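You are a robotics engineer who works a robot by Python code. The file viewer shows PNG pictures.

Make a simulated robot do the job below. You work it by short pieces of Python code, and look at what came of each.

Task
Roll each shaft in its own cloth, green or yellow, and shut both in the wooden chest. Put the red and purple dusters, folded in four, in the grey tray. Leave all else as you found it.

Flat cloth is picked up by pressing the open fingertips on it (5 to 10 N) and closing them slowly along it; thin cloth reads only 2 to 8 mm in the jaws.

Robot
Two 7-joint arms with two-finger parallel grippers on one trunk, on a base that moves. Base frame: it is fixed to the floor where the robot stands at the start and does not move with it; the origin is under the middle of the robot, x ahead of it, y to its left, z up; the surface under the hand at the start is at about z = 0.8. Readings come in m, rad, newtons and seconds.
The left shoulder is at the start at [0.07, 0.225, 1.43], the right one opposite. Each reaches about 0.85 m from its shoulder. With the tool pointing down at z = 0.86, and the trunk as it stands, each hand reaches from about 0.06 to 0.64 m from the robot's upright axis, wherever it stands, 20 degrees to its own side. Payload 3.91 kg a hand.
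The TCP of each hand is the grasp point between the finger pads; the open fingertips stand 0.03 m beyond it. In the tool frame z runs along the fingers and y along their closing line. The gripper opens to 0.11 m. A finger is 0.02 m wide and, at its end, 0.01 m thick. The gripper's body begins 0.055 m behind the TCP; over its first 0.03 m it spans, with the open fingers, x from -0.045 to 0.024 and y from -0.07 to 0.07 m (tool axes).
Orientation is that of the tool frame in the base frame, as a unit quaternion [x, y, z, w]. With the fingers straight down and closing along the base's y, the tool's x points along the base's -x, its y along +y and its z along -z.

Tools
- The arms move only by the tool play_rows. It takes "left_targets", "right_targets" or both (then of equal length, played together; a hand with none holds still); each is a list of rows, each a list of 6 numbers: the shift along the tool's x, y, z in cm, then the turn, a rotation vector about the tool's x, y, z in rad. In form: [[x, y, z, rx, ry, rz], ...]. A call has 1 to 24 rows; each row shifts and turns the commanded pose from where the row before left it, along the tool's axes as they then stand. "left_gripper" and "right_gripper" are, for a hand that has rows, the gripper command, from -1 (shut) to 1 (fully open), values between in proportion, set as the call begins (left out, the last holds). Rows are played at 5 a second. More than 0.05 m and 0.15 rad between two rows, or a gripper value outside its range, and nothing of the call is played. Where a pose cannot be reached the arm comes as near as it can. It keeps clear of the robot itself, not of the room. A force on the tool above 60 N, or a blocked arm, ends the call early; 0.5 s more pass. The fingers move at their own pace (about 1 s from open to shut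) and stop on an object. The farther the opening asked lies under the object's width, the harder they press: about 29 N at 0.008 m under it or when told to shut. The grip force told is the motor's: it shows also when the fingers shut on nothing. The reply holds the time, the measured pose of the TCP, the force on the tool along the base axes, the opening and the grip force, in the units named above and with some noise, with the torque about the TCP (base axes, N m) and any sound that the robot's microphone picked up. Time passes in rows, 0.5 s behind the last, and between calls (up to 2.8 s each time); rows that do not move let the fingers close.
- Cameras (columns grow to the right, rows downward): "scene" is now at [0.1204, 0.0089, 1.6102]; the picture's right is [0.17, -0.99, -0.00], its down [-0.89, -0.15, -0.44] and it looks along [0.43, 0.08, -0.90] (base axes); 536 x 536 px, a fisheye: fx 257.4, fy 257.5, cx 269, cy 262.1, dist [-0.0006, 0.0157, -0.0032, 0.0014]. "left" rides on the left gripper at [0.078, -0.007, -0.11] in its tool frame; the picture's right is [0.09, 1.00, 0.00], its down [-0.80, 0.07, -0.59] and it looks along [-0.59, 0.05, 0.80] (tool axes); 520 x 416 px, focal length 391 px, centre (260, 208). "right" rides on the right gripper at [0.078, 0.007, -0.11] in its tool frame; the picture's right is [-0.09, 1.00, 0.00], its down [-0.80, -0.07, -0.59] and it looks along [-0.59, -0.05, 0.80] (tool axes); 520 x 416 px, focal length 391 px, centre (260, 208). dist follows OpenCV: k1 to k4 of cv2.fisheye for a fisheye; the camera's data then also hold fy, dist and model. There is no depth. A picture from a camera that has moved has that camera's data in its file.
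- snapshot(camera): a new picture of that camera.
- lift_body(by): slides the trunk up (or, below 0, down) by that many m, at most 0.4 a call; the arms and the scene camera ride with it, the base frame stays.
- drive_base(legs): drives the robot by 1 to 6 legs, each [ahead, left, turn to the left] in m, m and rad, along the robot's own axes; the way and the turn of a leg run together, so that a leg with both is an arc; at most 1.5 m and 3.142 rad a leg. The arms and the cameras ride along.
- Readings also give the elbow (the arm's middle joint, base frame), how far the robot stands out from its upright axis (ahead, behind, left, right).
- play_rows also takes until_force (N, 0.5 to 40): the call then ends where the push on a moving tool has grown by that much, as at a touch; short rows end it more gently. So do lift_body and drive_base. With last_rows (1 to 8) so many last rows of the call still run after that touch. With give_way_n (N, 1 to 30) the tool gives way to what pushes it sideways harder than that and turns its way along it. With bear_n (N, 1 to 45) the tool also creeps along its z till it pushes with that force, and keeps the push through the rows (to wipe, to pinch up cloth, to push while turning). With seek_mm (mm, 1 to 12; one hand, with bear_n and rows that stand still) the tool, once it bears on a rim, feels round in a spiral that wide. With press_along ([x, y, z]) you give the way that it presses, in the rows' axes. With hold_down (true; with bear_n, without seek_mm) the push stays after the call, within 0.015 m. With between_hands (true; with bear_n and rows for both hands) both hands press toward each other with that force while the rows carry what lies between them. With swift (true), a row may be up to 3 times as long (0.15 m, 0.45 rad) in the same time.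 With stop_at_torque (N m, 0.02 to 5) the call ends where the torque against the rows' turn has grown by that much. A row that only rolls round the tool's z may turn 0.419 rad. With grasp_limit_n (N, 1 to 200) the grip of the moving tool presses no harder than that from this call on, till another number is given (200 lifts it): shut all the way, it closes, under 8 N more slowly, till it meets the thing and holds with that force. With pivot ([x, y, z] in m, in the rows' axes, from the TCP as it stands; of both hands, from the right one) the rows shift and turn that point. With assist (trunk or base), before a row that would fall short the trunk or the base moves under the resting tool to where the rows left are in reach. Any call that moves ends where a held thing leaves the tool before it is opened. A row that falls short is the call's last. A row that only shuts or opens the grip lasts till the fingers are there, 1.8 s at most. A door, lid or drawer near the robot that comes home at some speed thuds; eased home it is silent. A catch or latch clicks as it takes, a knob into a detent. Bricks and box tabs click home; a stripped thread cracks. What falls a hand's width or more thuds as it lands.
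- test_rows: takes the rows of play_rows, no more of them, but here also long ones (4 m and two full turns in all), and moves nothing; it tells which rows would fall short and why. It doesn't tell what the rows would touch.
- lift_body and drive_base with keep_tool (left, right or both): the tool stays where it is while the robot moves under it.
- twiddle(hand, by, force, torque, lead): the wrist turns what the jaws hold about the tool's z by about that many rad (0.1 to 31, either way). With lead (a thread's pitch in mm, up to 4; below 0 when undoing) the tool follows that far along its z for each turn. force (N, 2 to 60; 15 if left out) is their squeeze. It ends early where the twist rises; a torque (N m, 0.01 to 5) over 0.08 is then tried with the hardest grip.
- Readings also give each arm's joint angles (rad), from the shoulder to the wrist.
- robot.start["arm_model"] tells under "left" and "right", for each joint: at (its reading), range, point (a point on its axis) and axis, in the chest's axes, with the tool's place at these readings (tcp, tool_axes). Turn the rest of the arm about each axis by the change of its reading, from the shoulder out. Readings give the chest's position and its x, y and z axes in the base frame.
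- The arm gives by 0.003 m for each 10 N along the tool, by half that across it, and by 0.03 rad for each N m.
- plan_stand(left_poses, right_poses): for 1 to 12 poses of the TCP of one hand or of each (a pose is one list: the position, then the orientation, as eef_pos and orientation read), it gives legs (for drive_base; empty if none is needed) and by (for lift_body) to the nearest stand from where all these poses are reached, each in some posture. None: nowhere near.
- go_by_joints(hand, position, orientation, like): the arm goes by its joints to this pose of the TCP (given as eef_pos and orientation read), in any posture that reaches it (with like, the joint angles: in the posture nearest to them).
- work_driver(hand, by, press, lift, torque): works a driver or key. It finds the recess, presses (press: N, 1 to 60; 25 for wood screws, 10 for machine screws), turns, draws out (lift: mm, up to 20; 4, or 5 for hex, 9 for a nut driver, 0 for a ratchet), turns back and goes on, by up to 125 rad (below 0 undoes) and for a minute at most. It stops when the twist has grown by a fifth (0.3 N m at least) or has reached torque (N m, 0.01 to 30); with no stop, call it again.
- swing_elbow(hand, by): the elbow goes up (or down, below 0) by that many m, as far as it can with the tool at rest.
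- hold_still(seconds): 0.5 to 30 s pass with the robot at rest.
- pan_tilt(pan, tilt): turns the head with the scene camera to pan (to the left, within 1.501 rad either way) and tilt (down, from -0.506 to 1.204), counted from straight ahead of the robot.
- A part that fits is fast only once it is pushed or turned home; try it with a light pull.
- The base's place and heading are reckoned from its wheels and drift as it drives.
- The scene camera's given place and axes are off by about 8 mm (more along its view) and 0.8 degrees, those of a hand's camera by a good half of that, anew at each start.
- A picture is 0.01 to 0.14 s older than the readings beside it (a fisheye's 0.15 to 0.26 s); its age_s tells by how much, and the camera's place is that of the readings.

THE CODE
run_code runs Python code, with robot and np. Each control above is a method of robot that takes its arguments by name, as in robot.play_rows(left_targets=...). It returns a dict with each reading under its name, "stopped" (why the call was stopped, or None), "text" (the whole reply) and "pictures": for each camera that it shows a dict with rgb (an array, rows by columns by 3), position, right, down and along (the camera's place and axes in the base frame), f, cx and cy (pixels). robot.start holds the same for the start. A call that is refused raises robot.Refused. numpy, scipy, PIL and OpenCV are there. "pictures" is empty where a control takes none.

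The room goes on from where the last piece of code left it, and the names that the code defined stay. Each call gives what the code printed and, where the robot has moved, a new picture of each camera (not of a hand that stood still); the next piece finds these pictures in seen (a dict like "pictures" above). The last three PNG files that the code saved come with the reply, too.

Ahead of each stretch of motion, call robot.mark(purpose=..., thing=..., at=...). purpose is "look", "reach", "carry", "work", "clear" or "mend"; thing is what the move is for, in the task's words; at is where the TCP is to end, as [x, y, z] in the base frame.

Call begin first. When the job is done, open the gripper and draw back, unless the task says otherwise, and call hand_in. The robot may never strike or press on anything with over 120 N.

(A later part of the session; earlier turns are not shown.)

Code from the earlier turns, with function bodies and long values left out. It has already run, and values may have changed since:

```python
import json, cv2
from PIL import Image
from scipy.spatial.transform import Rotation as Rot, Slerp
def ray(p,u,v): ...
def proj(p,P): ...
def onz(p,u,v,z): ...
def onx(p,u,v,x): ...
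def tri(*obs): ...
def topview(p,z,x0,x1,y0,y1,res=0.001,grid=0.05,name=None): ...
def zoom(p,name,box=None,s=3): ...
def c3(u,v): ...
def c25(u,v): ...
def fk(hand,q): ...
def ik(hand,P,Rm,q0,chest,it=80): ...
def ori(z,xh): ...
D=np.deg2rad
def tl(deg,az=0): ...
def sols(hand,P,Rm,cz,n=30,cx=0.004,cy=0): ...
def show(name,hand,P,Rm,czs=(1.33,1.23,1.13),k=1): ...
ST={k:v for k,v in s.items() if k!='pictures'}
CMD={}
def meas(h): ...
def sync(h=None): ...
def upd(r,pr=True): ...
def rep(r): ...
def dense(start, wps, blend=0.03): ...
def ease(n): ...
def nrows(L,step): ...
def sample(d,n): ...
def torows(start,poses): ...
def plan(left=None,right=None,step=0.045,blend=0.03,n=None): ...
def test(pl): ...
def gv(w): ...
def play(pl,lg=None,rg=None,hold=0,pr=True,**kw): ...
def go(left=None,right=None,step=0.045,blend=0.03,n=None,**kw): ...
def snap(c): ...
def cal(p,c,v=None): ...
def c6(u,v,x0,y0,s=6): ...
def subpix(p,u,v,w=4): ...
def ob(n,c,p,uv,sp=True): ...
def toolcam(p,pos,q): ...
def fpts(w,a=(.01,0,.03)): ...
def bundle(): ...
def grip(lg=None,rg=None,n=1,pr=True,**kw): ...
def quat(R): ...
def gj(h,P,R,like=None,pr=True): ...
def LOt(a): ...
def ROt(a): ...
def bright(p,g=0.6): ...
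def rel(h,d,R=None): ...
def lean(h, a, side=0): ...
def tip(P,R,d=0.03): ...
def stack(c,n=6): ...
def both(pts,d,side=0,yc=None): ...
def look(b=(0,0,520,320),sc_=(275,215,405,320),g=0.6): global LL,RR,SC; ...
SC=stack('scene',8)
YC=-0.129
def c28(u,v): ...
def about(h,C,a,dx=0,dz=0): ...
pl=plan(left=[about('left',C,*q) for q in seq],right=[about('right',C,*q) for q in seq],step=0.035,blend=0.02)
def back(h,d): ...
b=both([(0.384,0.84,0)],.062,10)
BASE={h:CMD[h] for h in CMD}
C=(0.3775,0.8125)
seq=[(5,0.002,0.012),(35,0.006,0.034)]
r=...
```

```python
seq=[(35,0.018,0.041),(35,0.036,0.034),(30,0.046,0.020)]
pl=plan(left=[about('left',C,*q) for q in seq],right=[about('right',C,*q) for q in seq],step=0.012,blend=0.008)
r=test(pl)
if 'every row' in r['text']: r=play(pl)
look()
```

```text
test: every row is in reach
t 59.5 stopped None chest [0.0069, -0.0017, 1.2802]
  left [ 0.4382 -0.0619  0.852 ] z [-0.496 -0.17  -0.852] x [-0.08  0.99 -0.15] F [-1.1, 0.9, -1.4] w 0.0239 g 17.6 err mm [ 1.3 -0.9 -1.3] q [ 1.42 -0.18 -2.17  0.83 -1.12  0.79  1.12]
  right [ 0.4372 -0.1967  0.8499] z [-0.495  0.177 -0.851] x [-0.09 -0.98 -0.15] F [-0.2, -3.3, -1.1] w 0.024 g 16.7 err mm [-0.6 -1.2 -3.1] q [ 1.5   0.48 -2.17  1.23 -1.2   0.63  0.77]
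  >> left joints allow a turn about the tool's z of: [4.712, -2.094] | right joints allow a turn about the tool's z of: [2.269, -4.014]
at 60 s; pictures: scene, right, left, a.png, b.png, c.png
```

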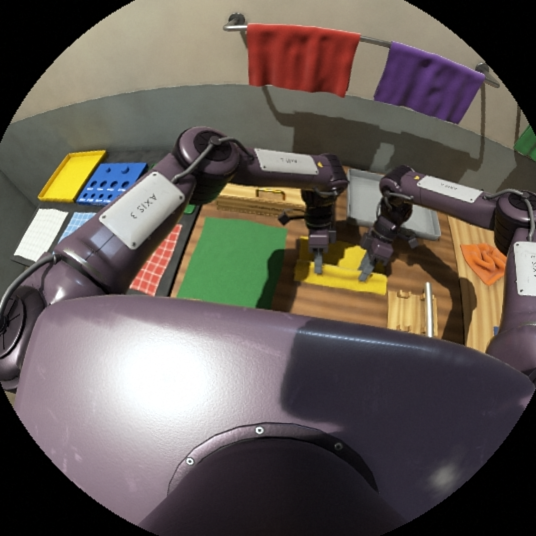

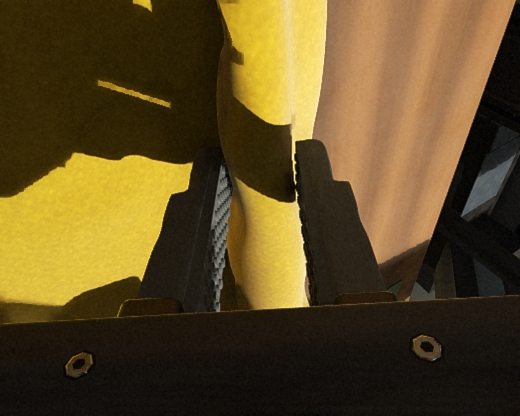

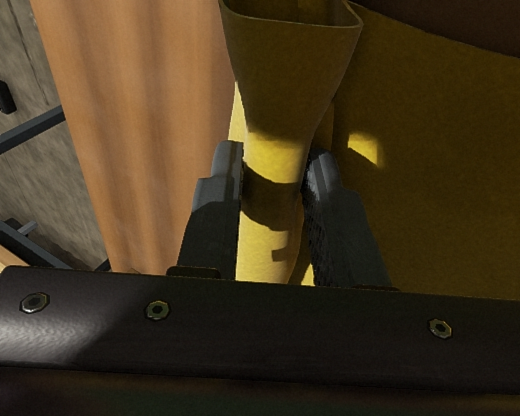

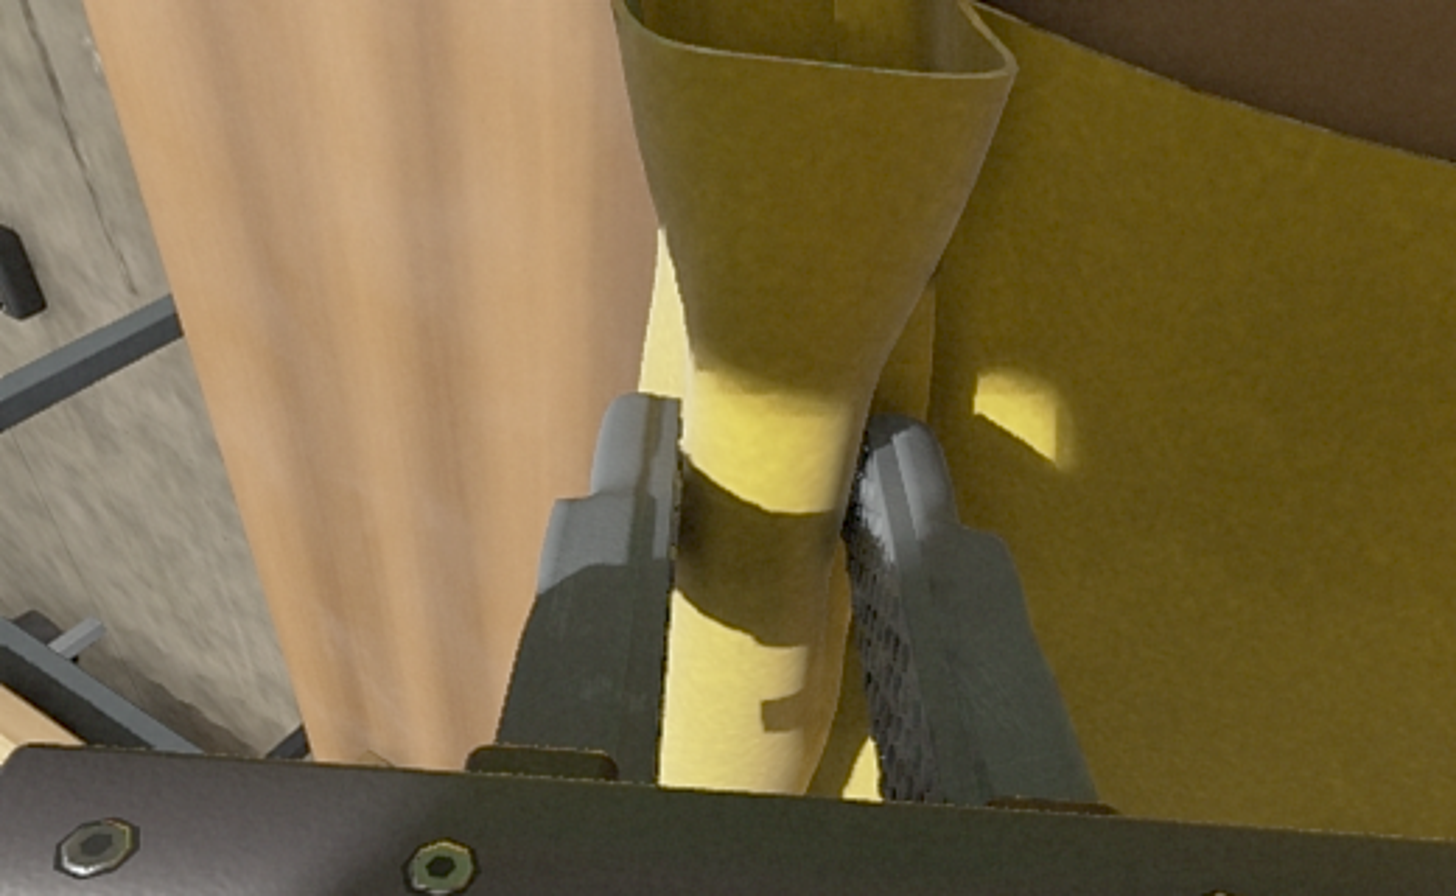

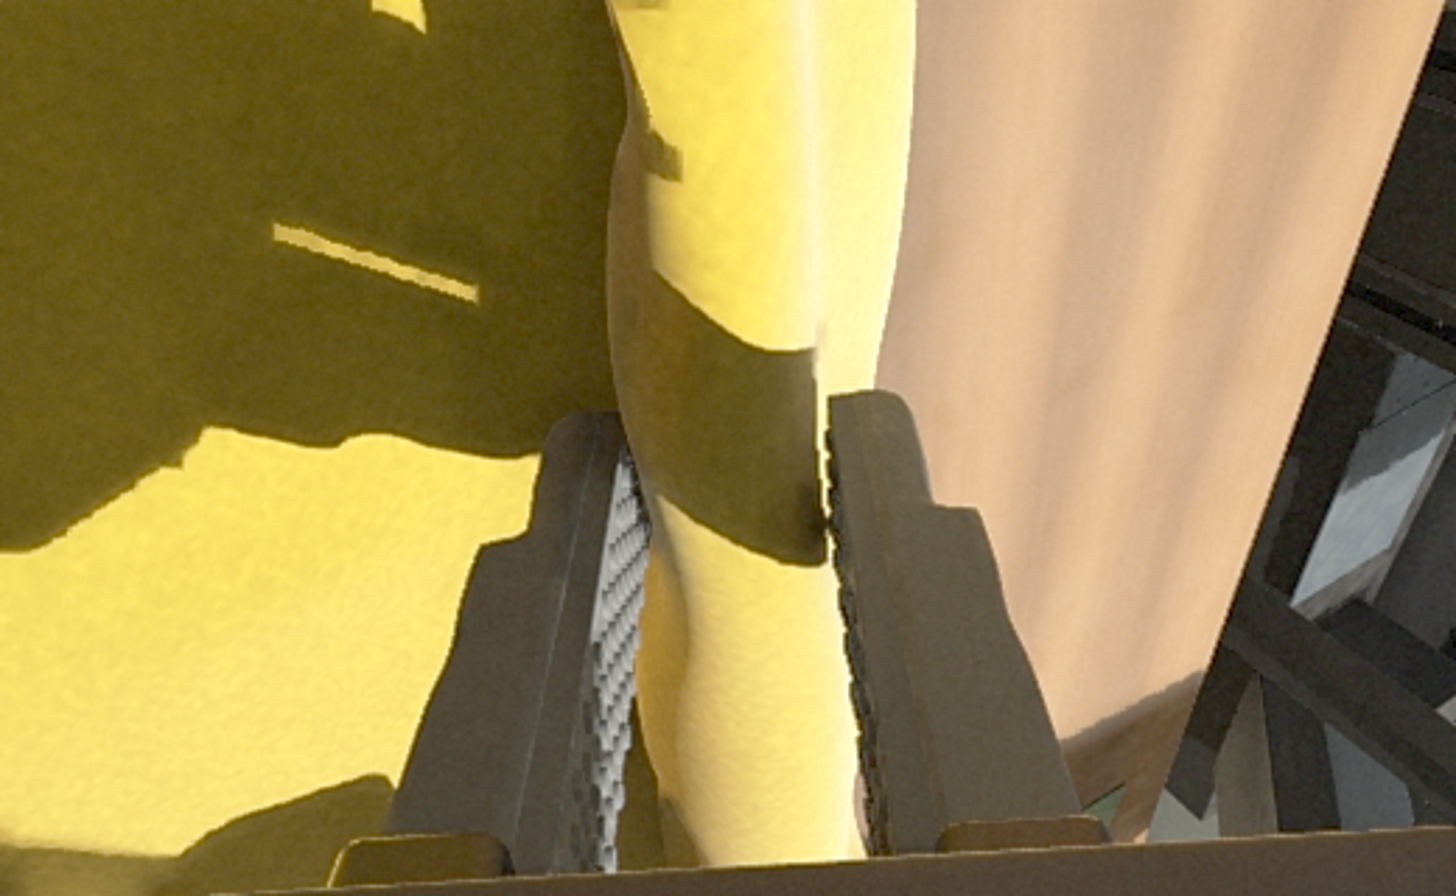

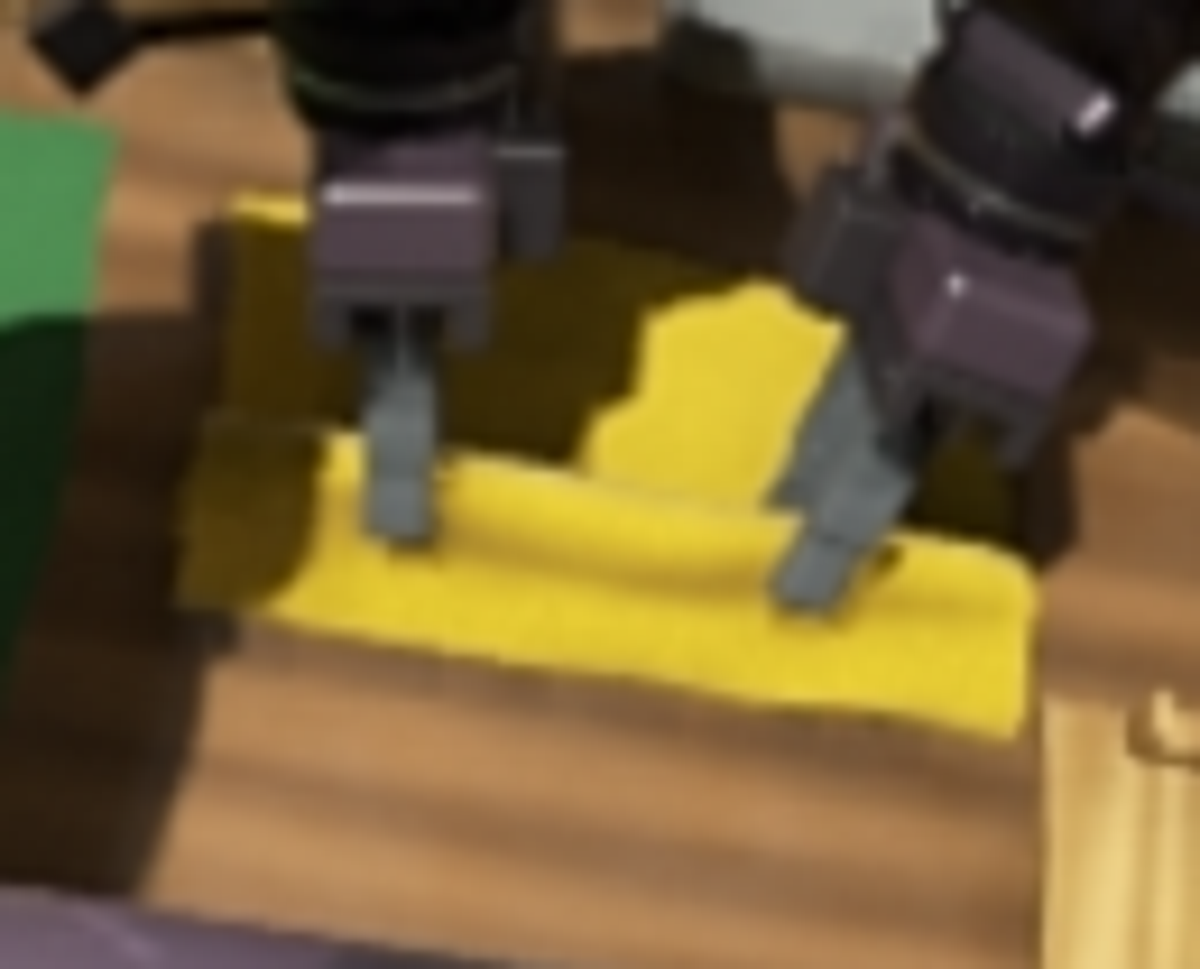

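```python
seq=[(24,0.045,0.009),(22,0.022,0.0075)]
r=go(left=[about('left',C,*q) for q in seq],right=[about('right',C,*q) for q in seq],step=0.01,blend=0.004)
look()
```

```text
t 61.8 stopped None chest [0.0063, -0.0017, 1.2821]
  left [ 0.4095 -0.0616  0.8417] z [-0.372 -0.171 -0.912] x [-0.06  0.99 -0.16] F [2.7, 1.3, -5.1] w 0.0239 g 17.1 err mm [-0.4 -0.6 -0.8] q [ 1.42 -0.02 -2.06  1.18 -1.02  0.46  1.28]
  right [ 0.4094 -0.1961  0.8401] z [-0.365  0.175 -0.914] x [-0.06 -0.98 -0.16] F [1.9, -1.3, -2.2] w 0.024 g 15.9 err mm [-1.4 -0.6 -2.2] q [ 1.49  0.65 -2.12  1.51 -1.08  0.37  0.88]
  >> left joints allow a turn about the tool's z of: [4.712, -1.92] | right joints allow a turn about the tool's z of: [2.269, -4.014]
at 62 s; pictures: scene, right, left, a.png, b.png, c.png
```

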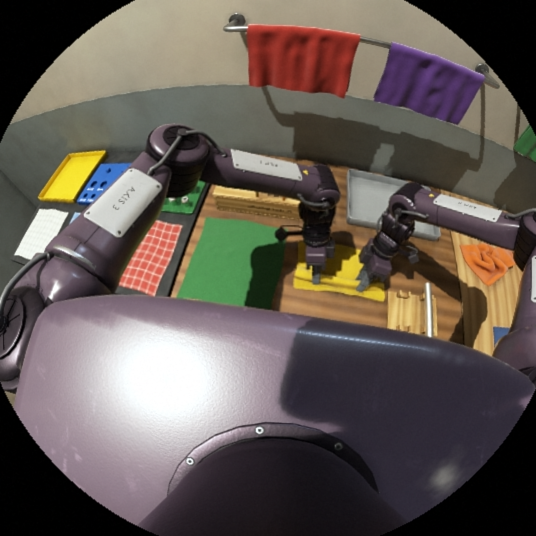

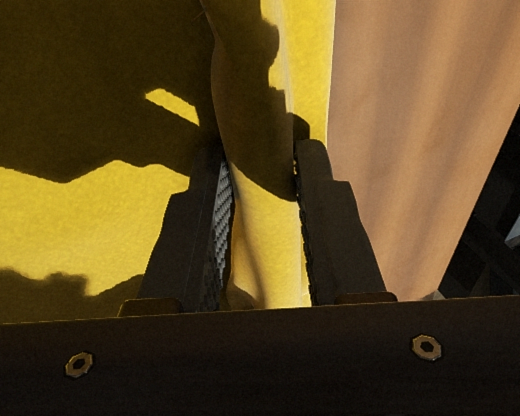

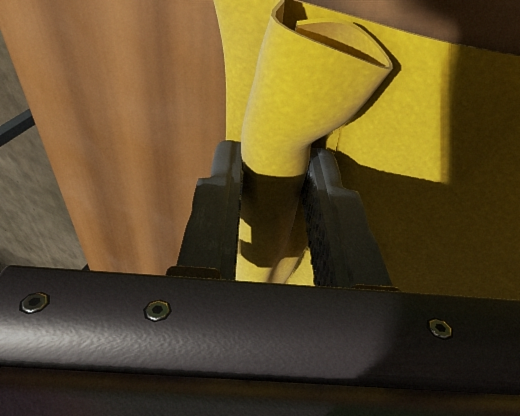

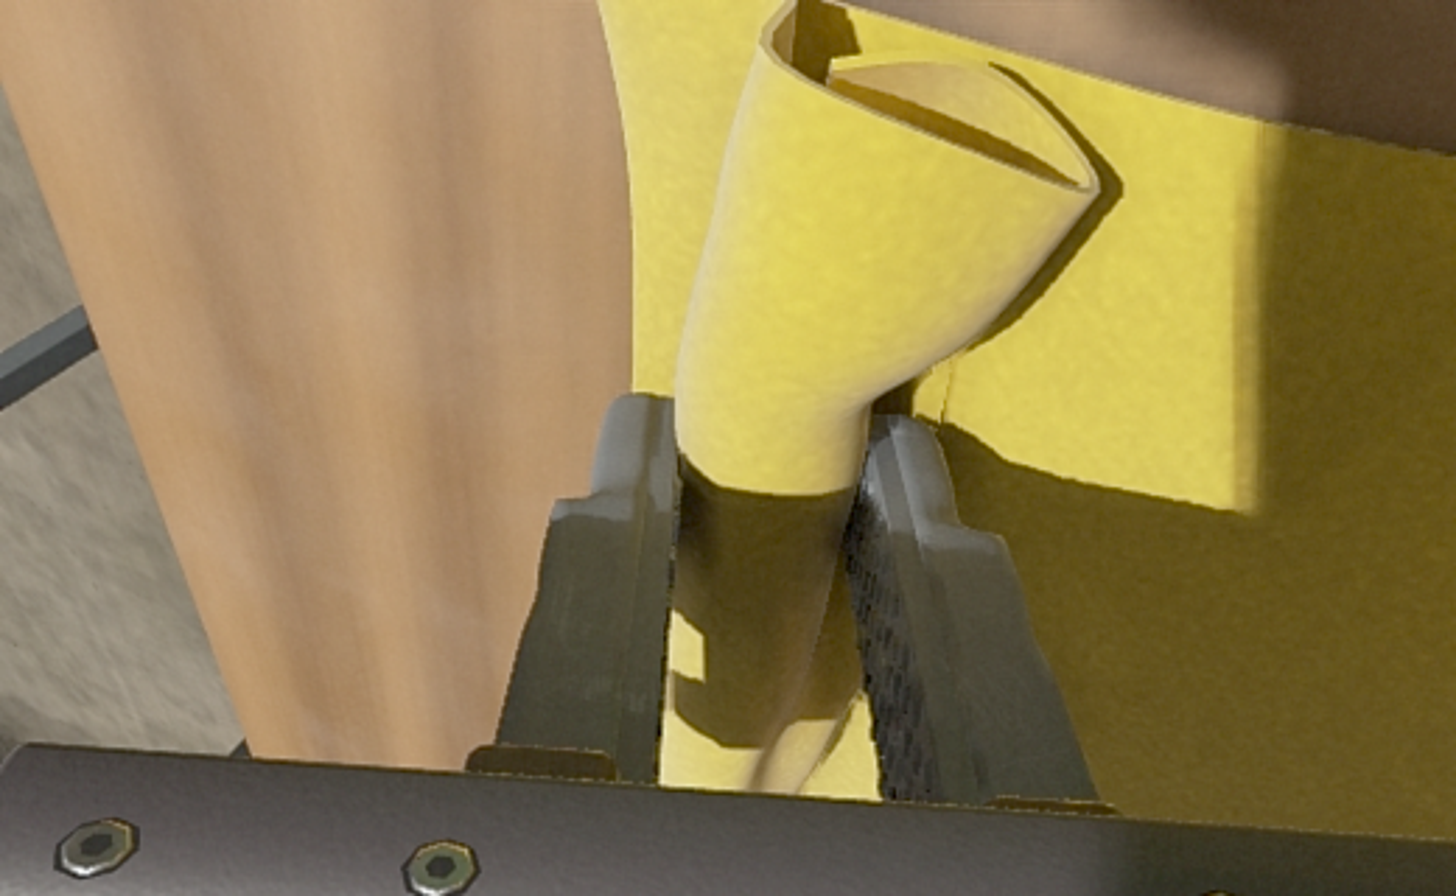

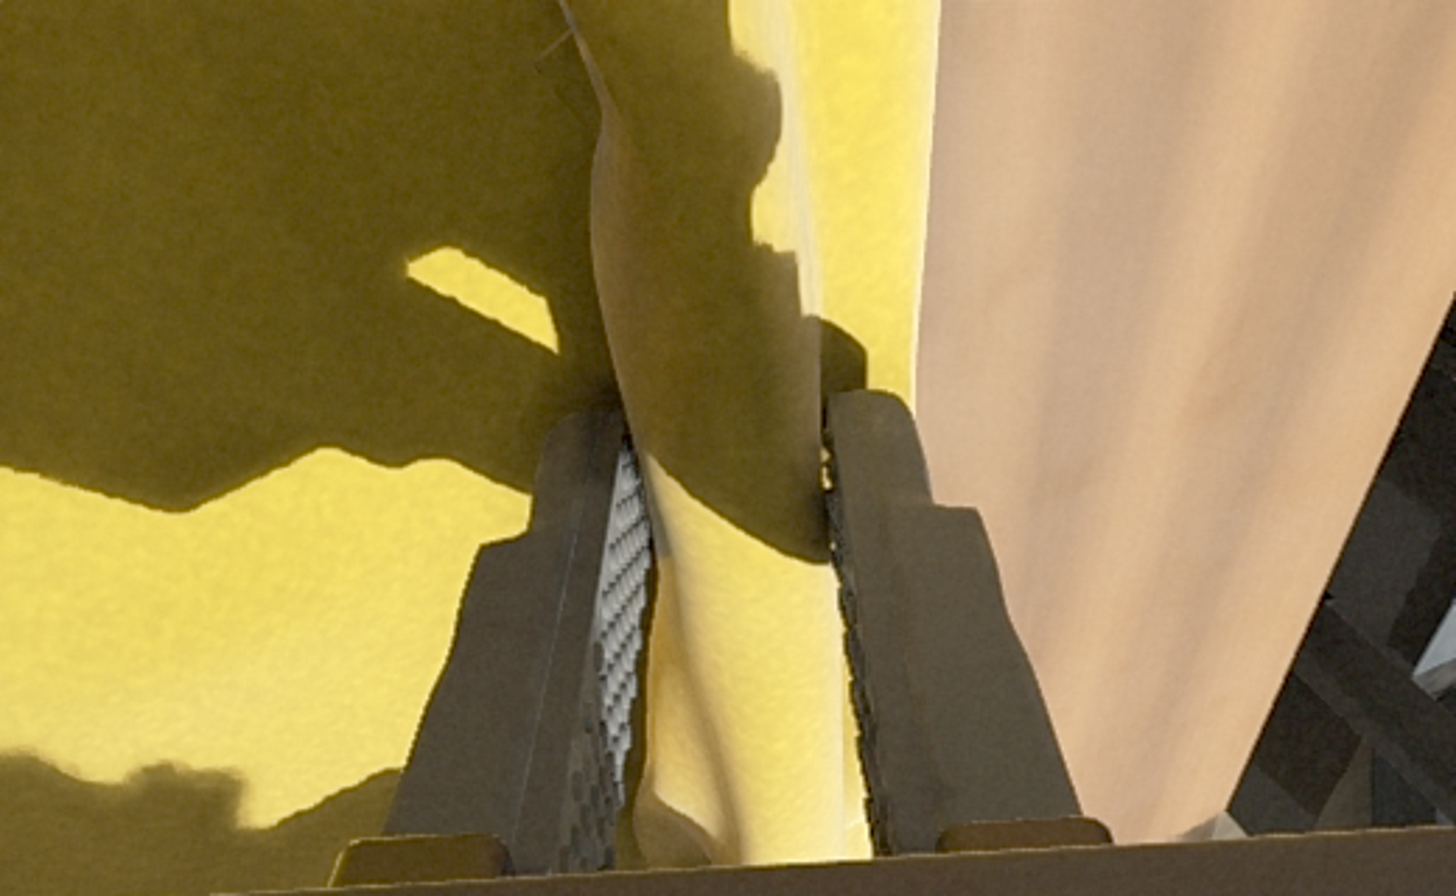

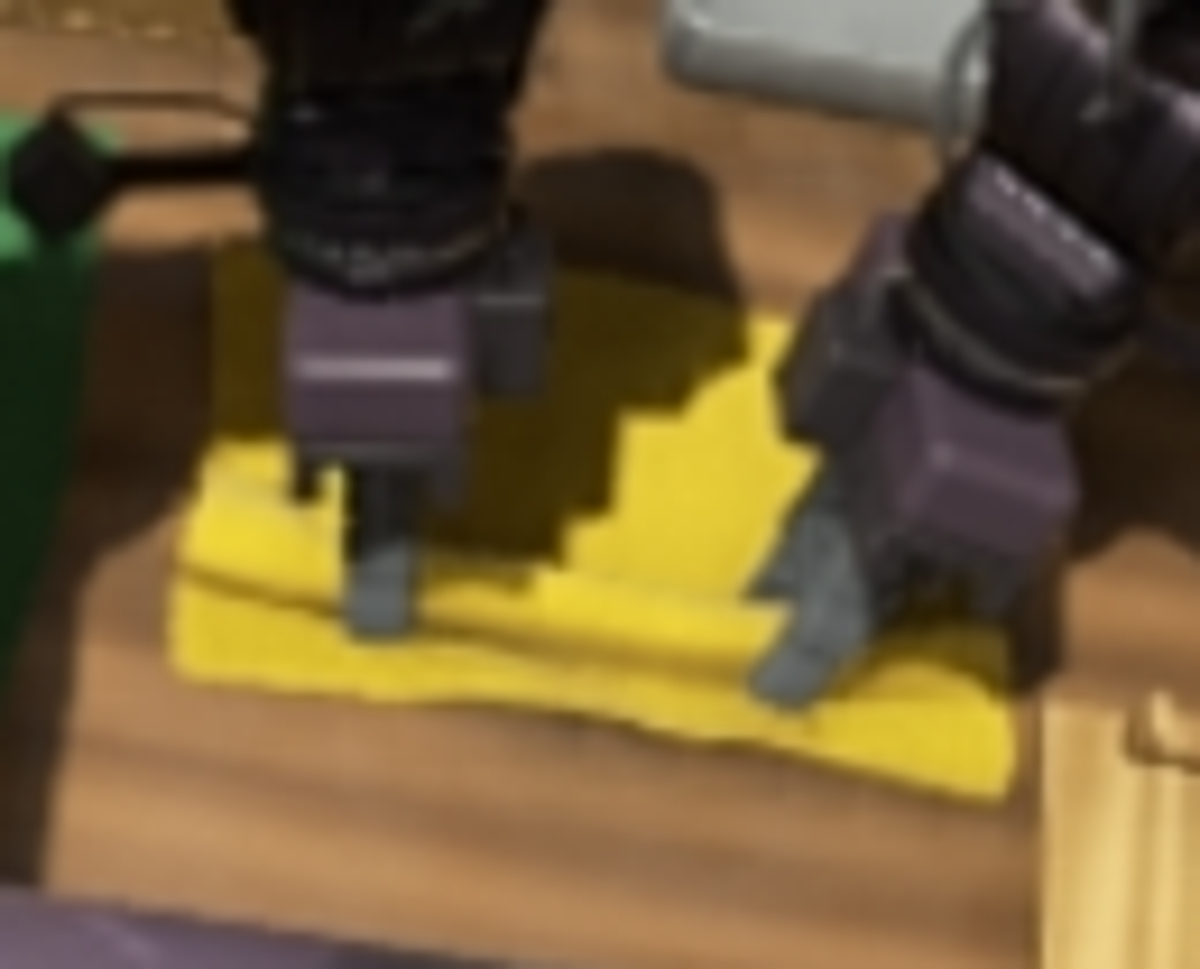

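```python
LL=stack('left',8);RR=stack('right',8)
def enh(p,name,box,s_=6):
    im=p['rgb'][box[1]:box[3],box[0]:box[2]].astype(np.float32)
    im=cv2.resize(im,None,fx=s_,fy=s_,interpolation=cv2.INTER_CUBIC).clip(1,255)
    g=np.log(im[:,:,:2].mean(2)+4);d=g-cv2.GaussianBlur(g,(0,0),10*s_/2)
    out=255*(im/255)**0.5*np.exp(1.3*d)[...,None]*0.9
    Image.fromarray(out.clip(0,255).astype(np.uint8)).save(name)
enh(LL,'a.png',(200,0,440,290),4.5);enh(RR,'b.png',(140,0,380,315),4.2)
```

```text
at 62 s; pictures: a.png, b.png
```

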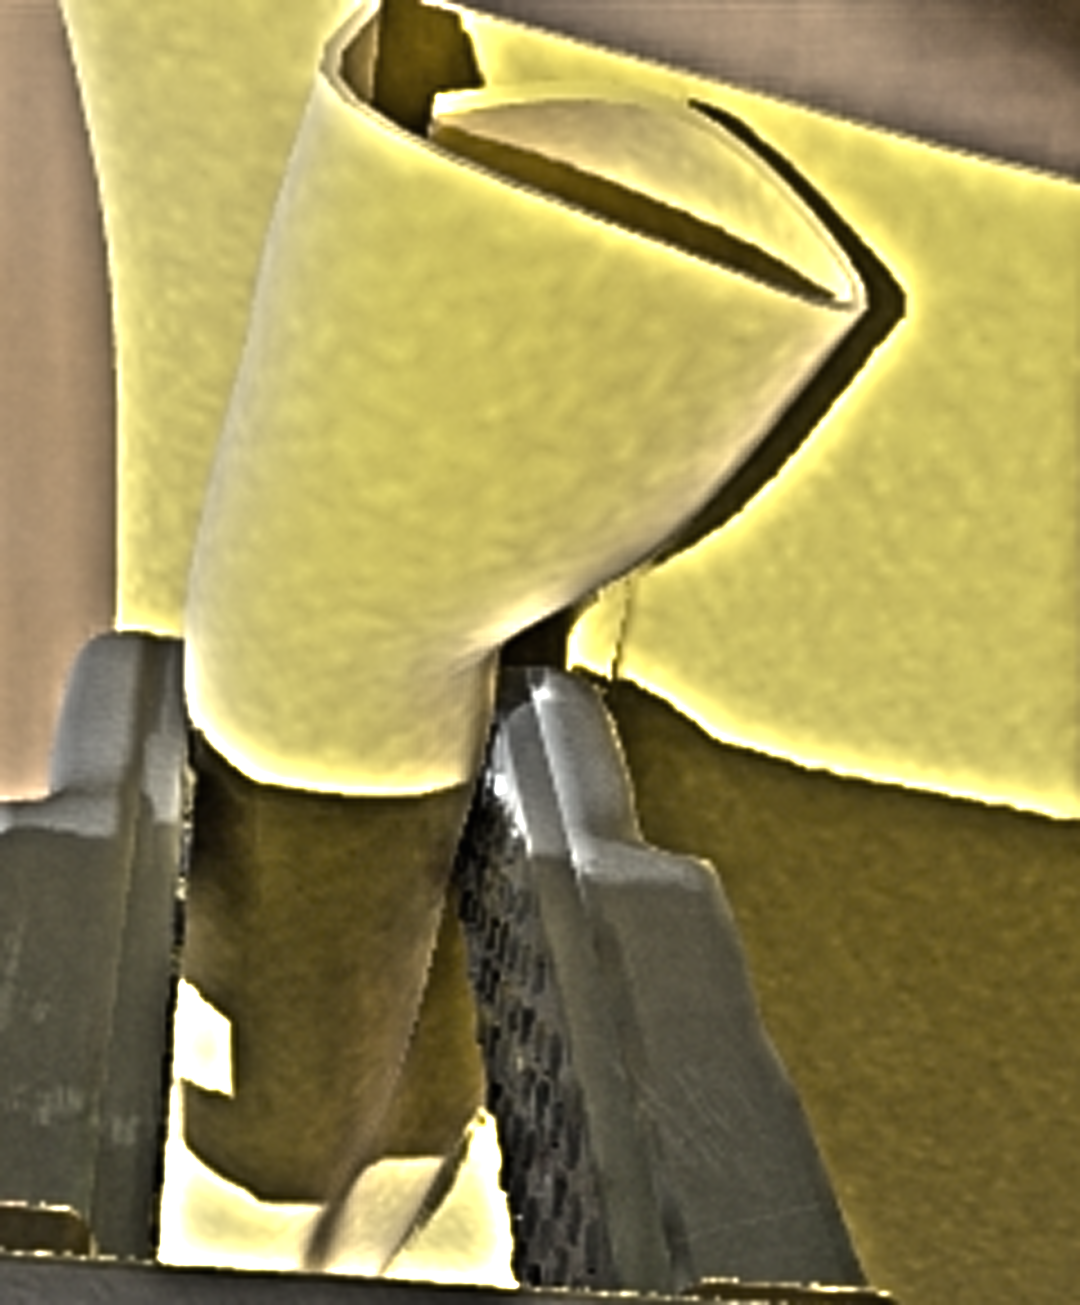

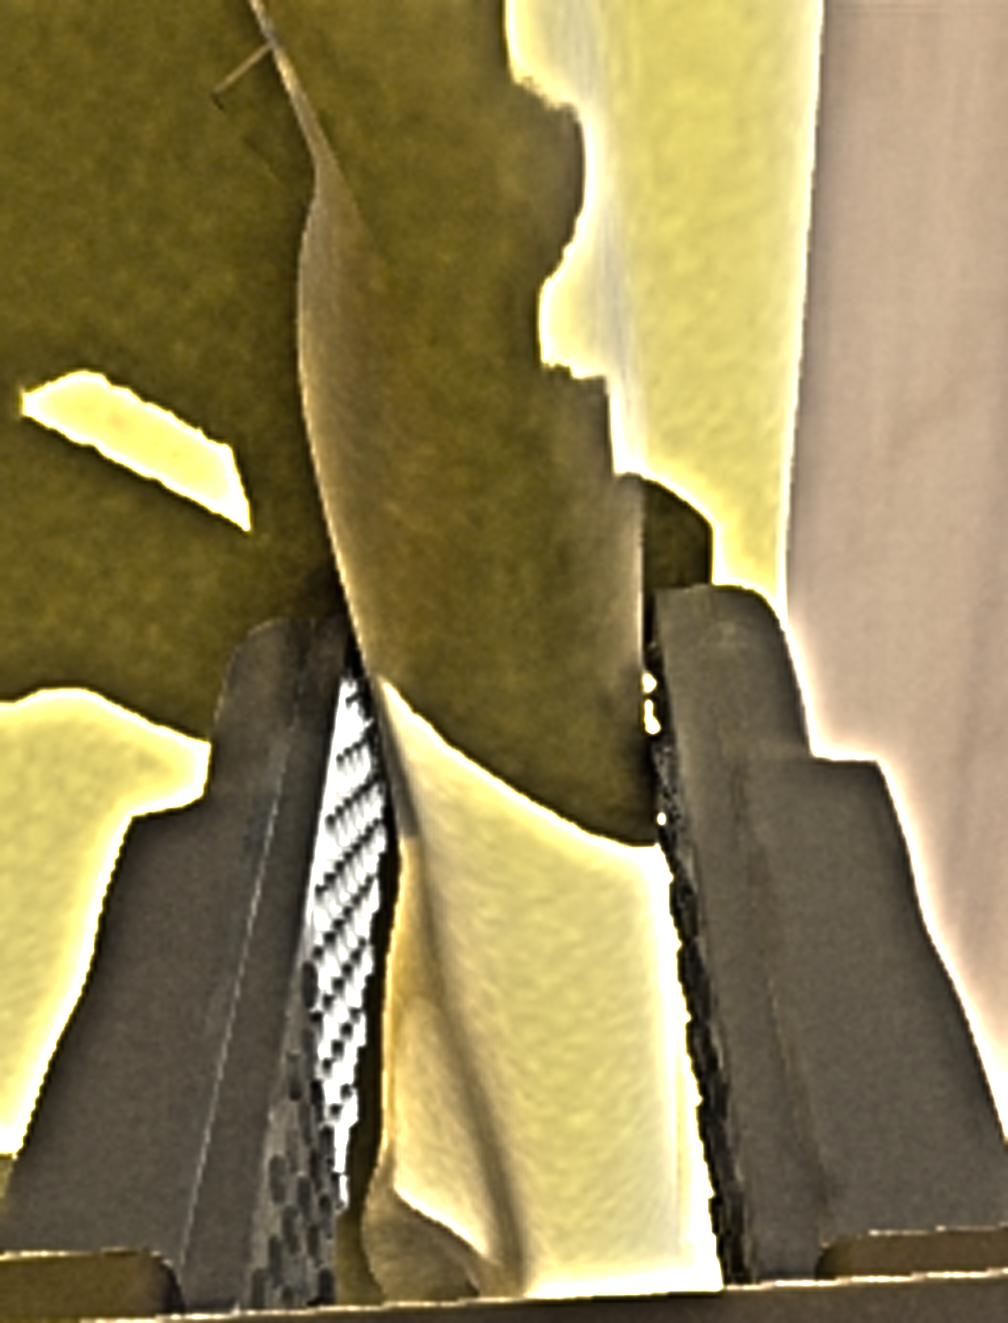

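```python
seq=[(22,0.036,0.009),(20,0.05,0.007),(14,0.051,0.003)]
r=go(left=[about('left',C,*q) for q in seq],right=[about('right',C,*q) for q in seq],step=0.01,blend=0.004)
r=grip(lg=0.034,rg=0.034,n=1,grasp_limit_n=200,pr=False)
b=both([(0.424,0.845,0)],.062,10)
r=go(left=[back('left',0.024)]+b['left'],right=[back('right',0.024)]+b['right'],step=0.03,blend=0.01)
look()
```

```text
t 64.2 stopped None chest [0.0049, -0.0014, 1.2812]
  left [ 0.435  -0.0613  0.8387] z [-0.241 -0.176 -0.954] x [-0.04  0.98 -0.17] F [-2.1, -0.3, -0.6] w 0.0239 g 17.1 err mm [-0.6 -0.3 -0.5] q [ 1.44  0.   -2.06  1.2  -0.97  0.33  1.29]
  right [ 0.4353 -0.196   0.8388] z [-0.24   0.177 -0.954] x [-0.04 -0.98 -0.17] F [-1.3, -1.3, 5.5] w 0.024 g 16.0 err mm [-1.3 -0.5 -0.4] q [ 1.52  0.67 -2.13  1.54 -0.99  0.28  0.89]
  >> left joints allow a turn about the tool's z of: [4.712, -2.094] | right joints allow a turn about the tool's z of: [2.269, -4.014]
t 67.3 stopped None chest [0.0052, -0.0016, 1.2811]
  left [ 0.4235 -0.0627  0.8737] z [ 0.002 -0.17  -0.985] x [-0.    0.99 -0.17] F [1.8, -0.7, -1.5] w 0.0339 g 0.2 err mm [-0.5 -0.9 -0.8] q [ 1.53  0.1  -2.01  1.54 -0.95 -0.01  1.44]
  right [ 0.4227 -0.1962  0.8719] z [-0.005  0.172 -0.985] x [-0.   -0.99 -0.17] F [0.5, -0.4, 1.1] w 0.034 g 0.0 err mm [-1.3  0.  -2.6] q [ 1.59  0.87 -2.11  1.86 -0.92 -0.03  0.94]
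  >> left joints allow a turn about the tool's z of: [4.887, -1.92] | right joints allow a turn about the tool's z of: [2.094, -4.014]
at 67 s; pictures: scene, right, left, a.png, b.png, c.png
```

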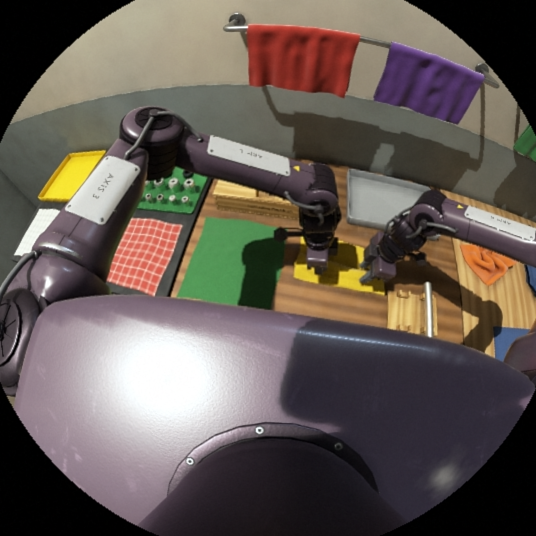

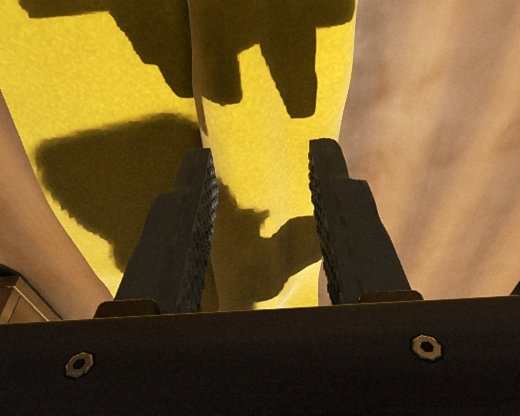

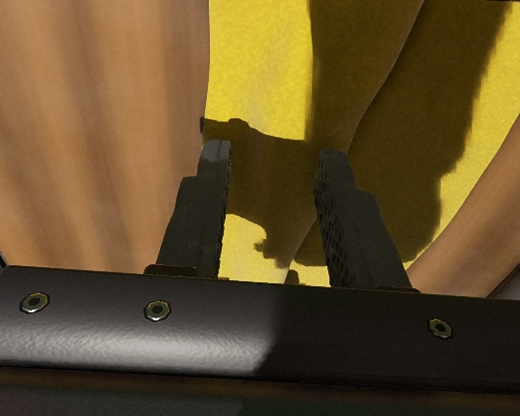

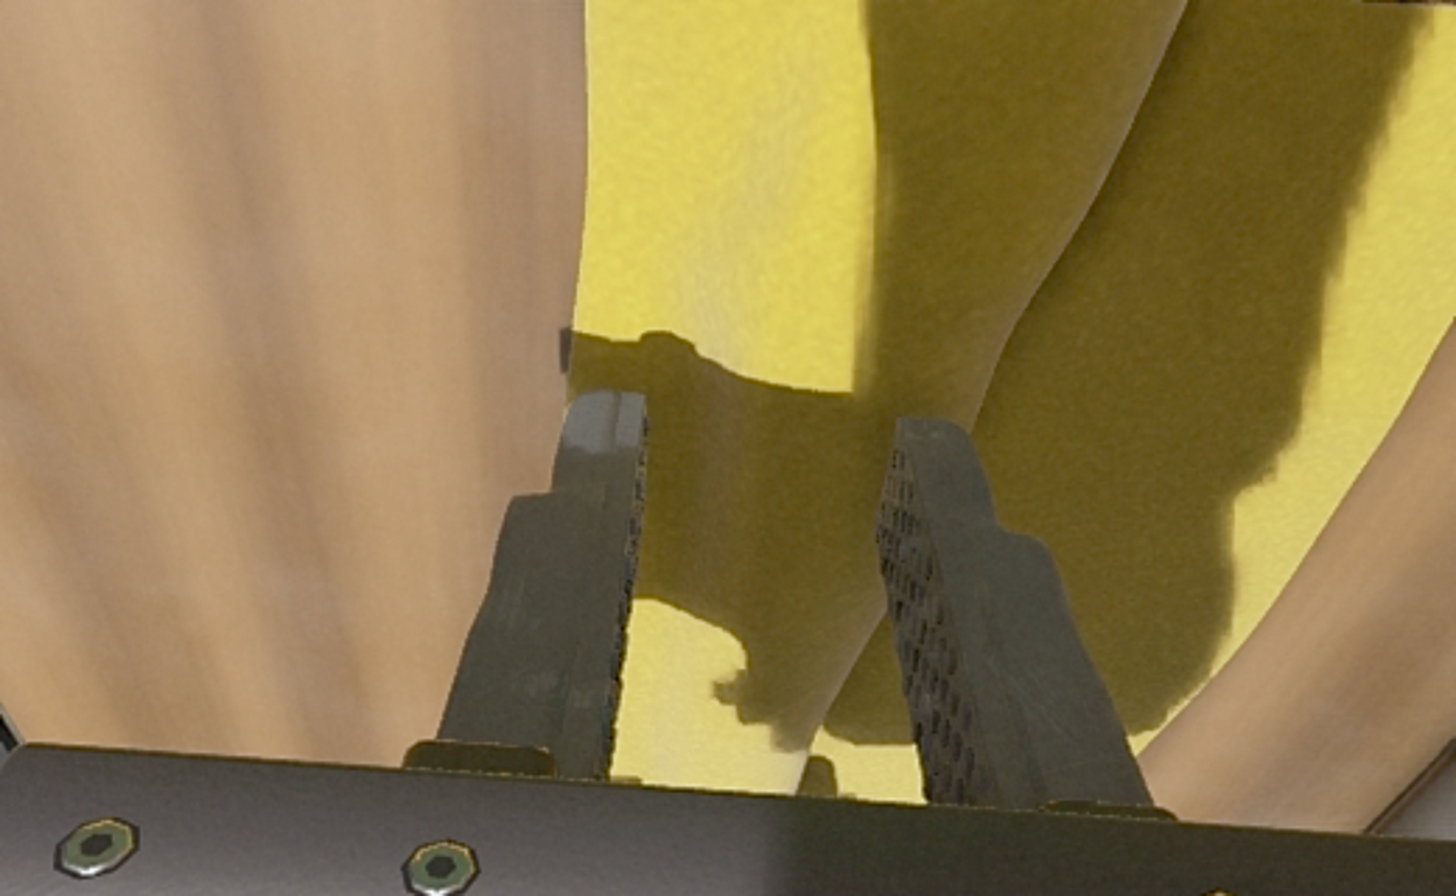

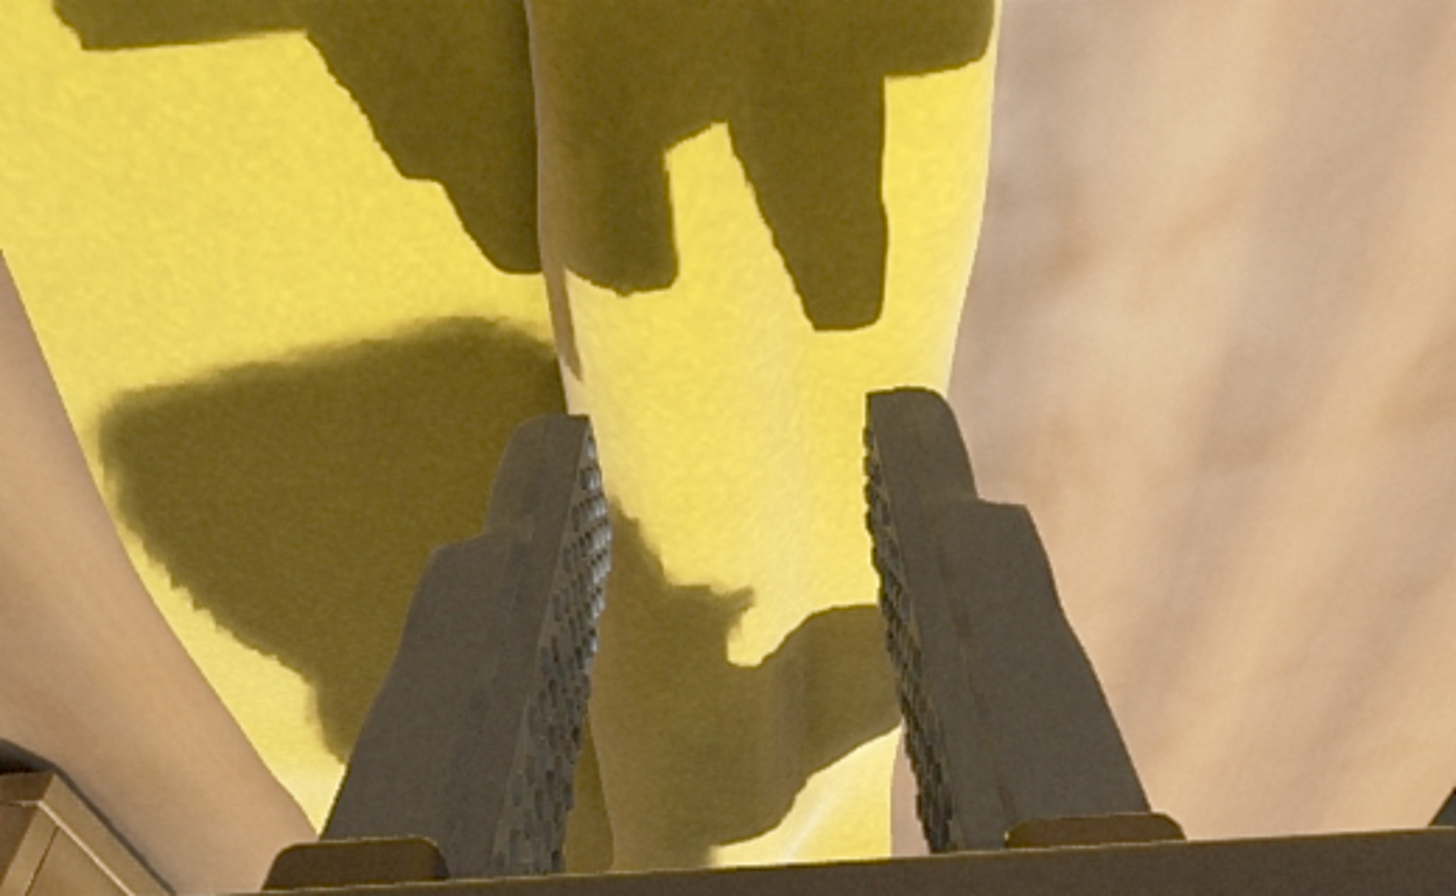

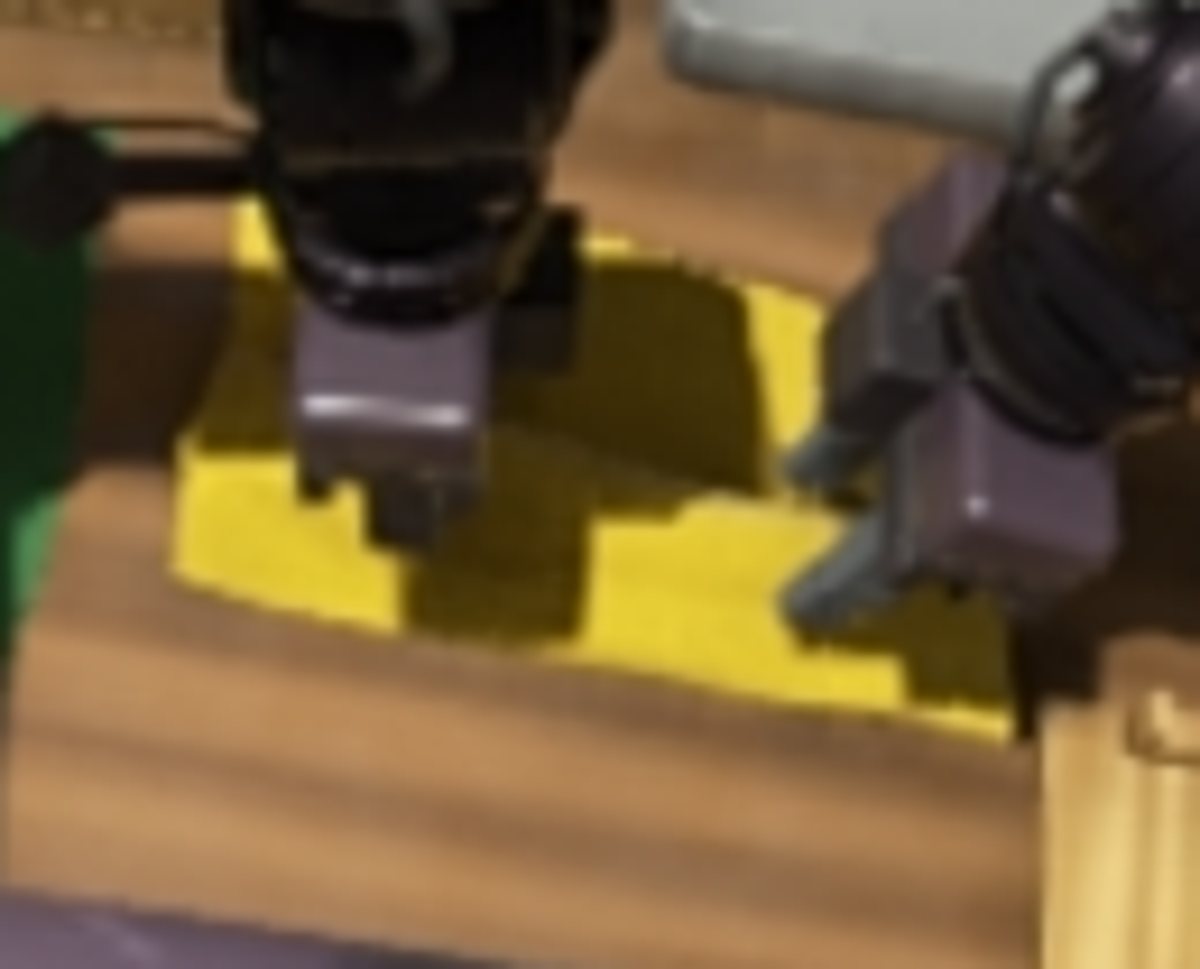

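```python
sync()
def tops(x0,x1,y0,y1,z=0.815,res=0.0003,name='a.png'):
    a=topview(bright(LL,.5),z,x0,x1,y0,y1,res=res,grid=0.02)
    b=topview(bright(RR,.7),z,x0,x1,y0,y1,res=res,grid=0.02)
    Image.fromarray(np.vstack([a,b])).save(name)
tops(0.37,0.56,-0.28,0.02)
topview(SC,0.812,0.34,0.60,-0.30,0.04,res=0.0003,grid=0.02,name='b.png')
```

```text
at 67 s; pictures: a.png, b.png
```

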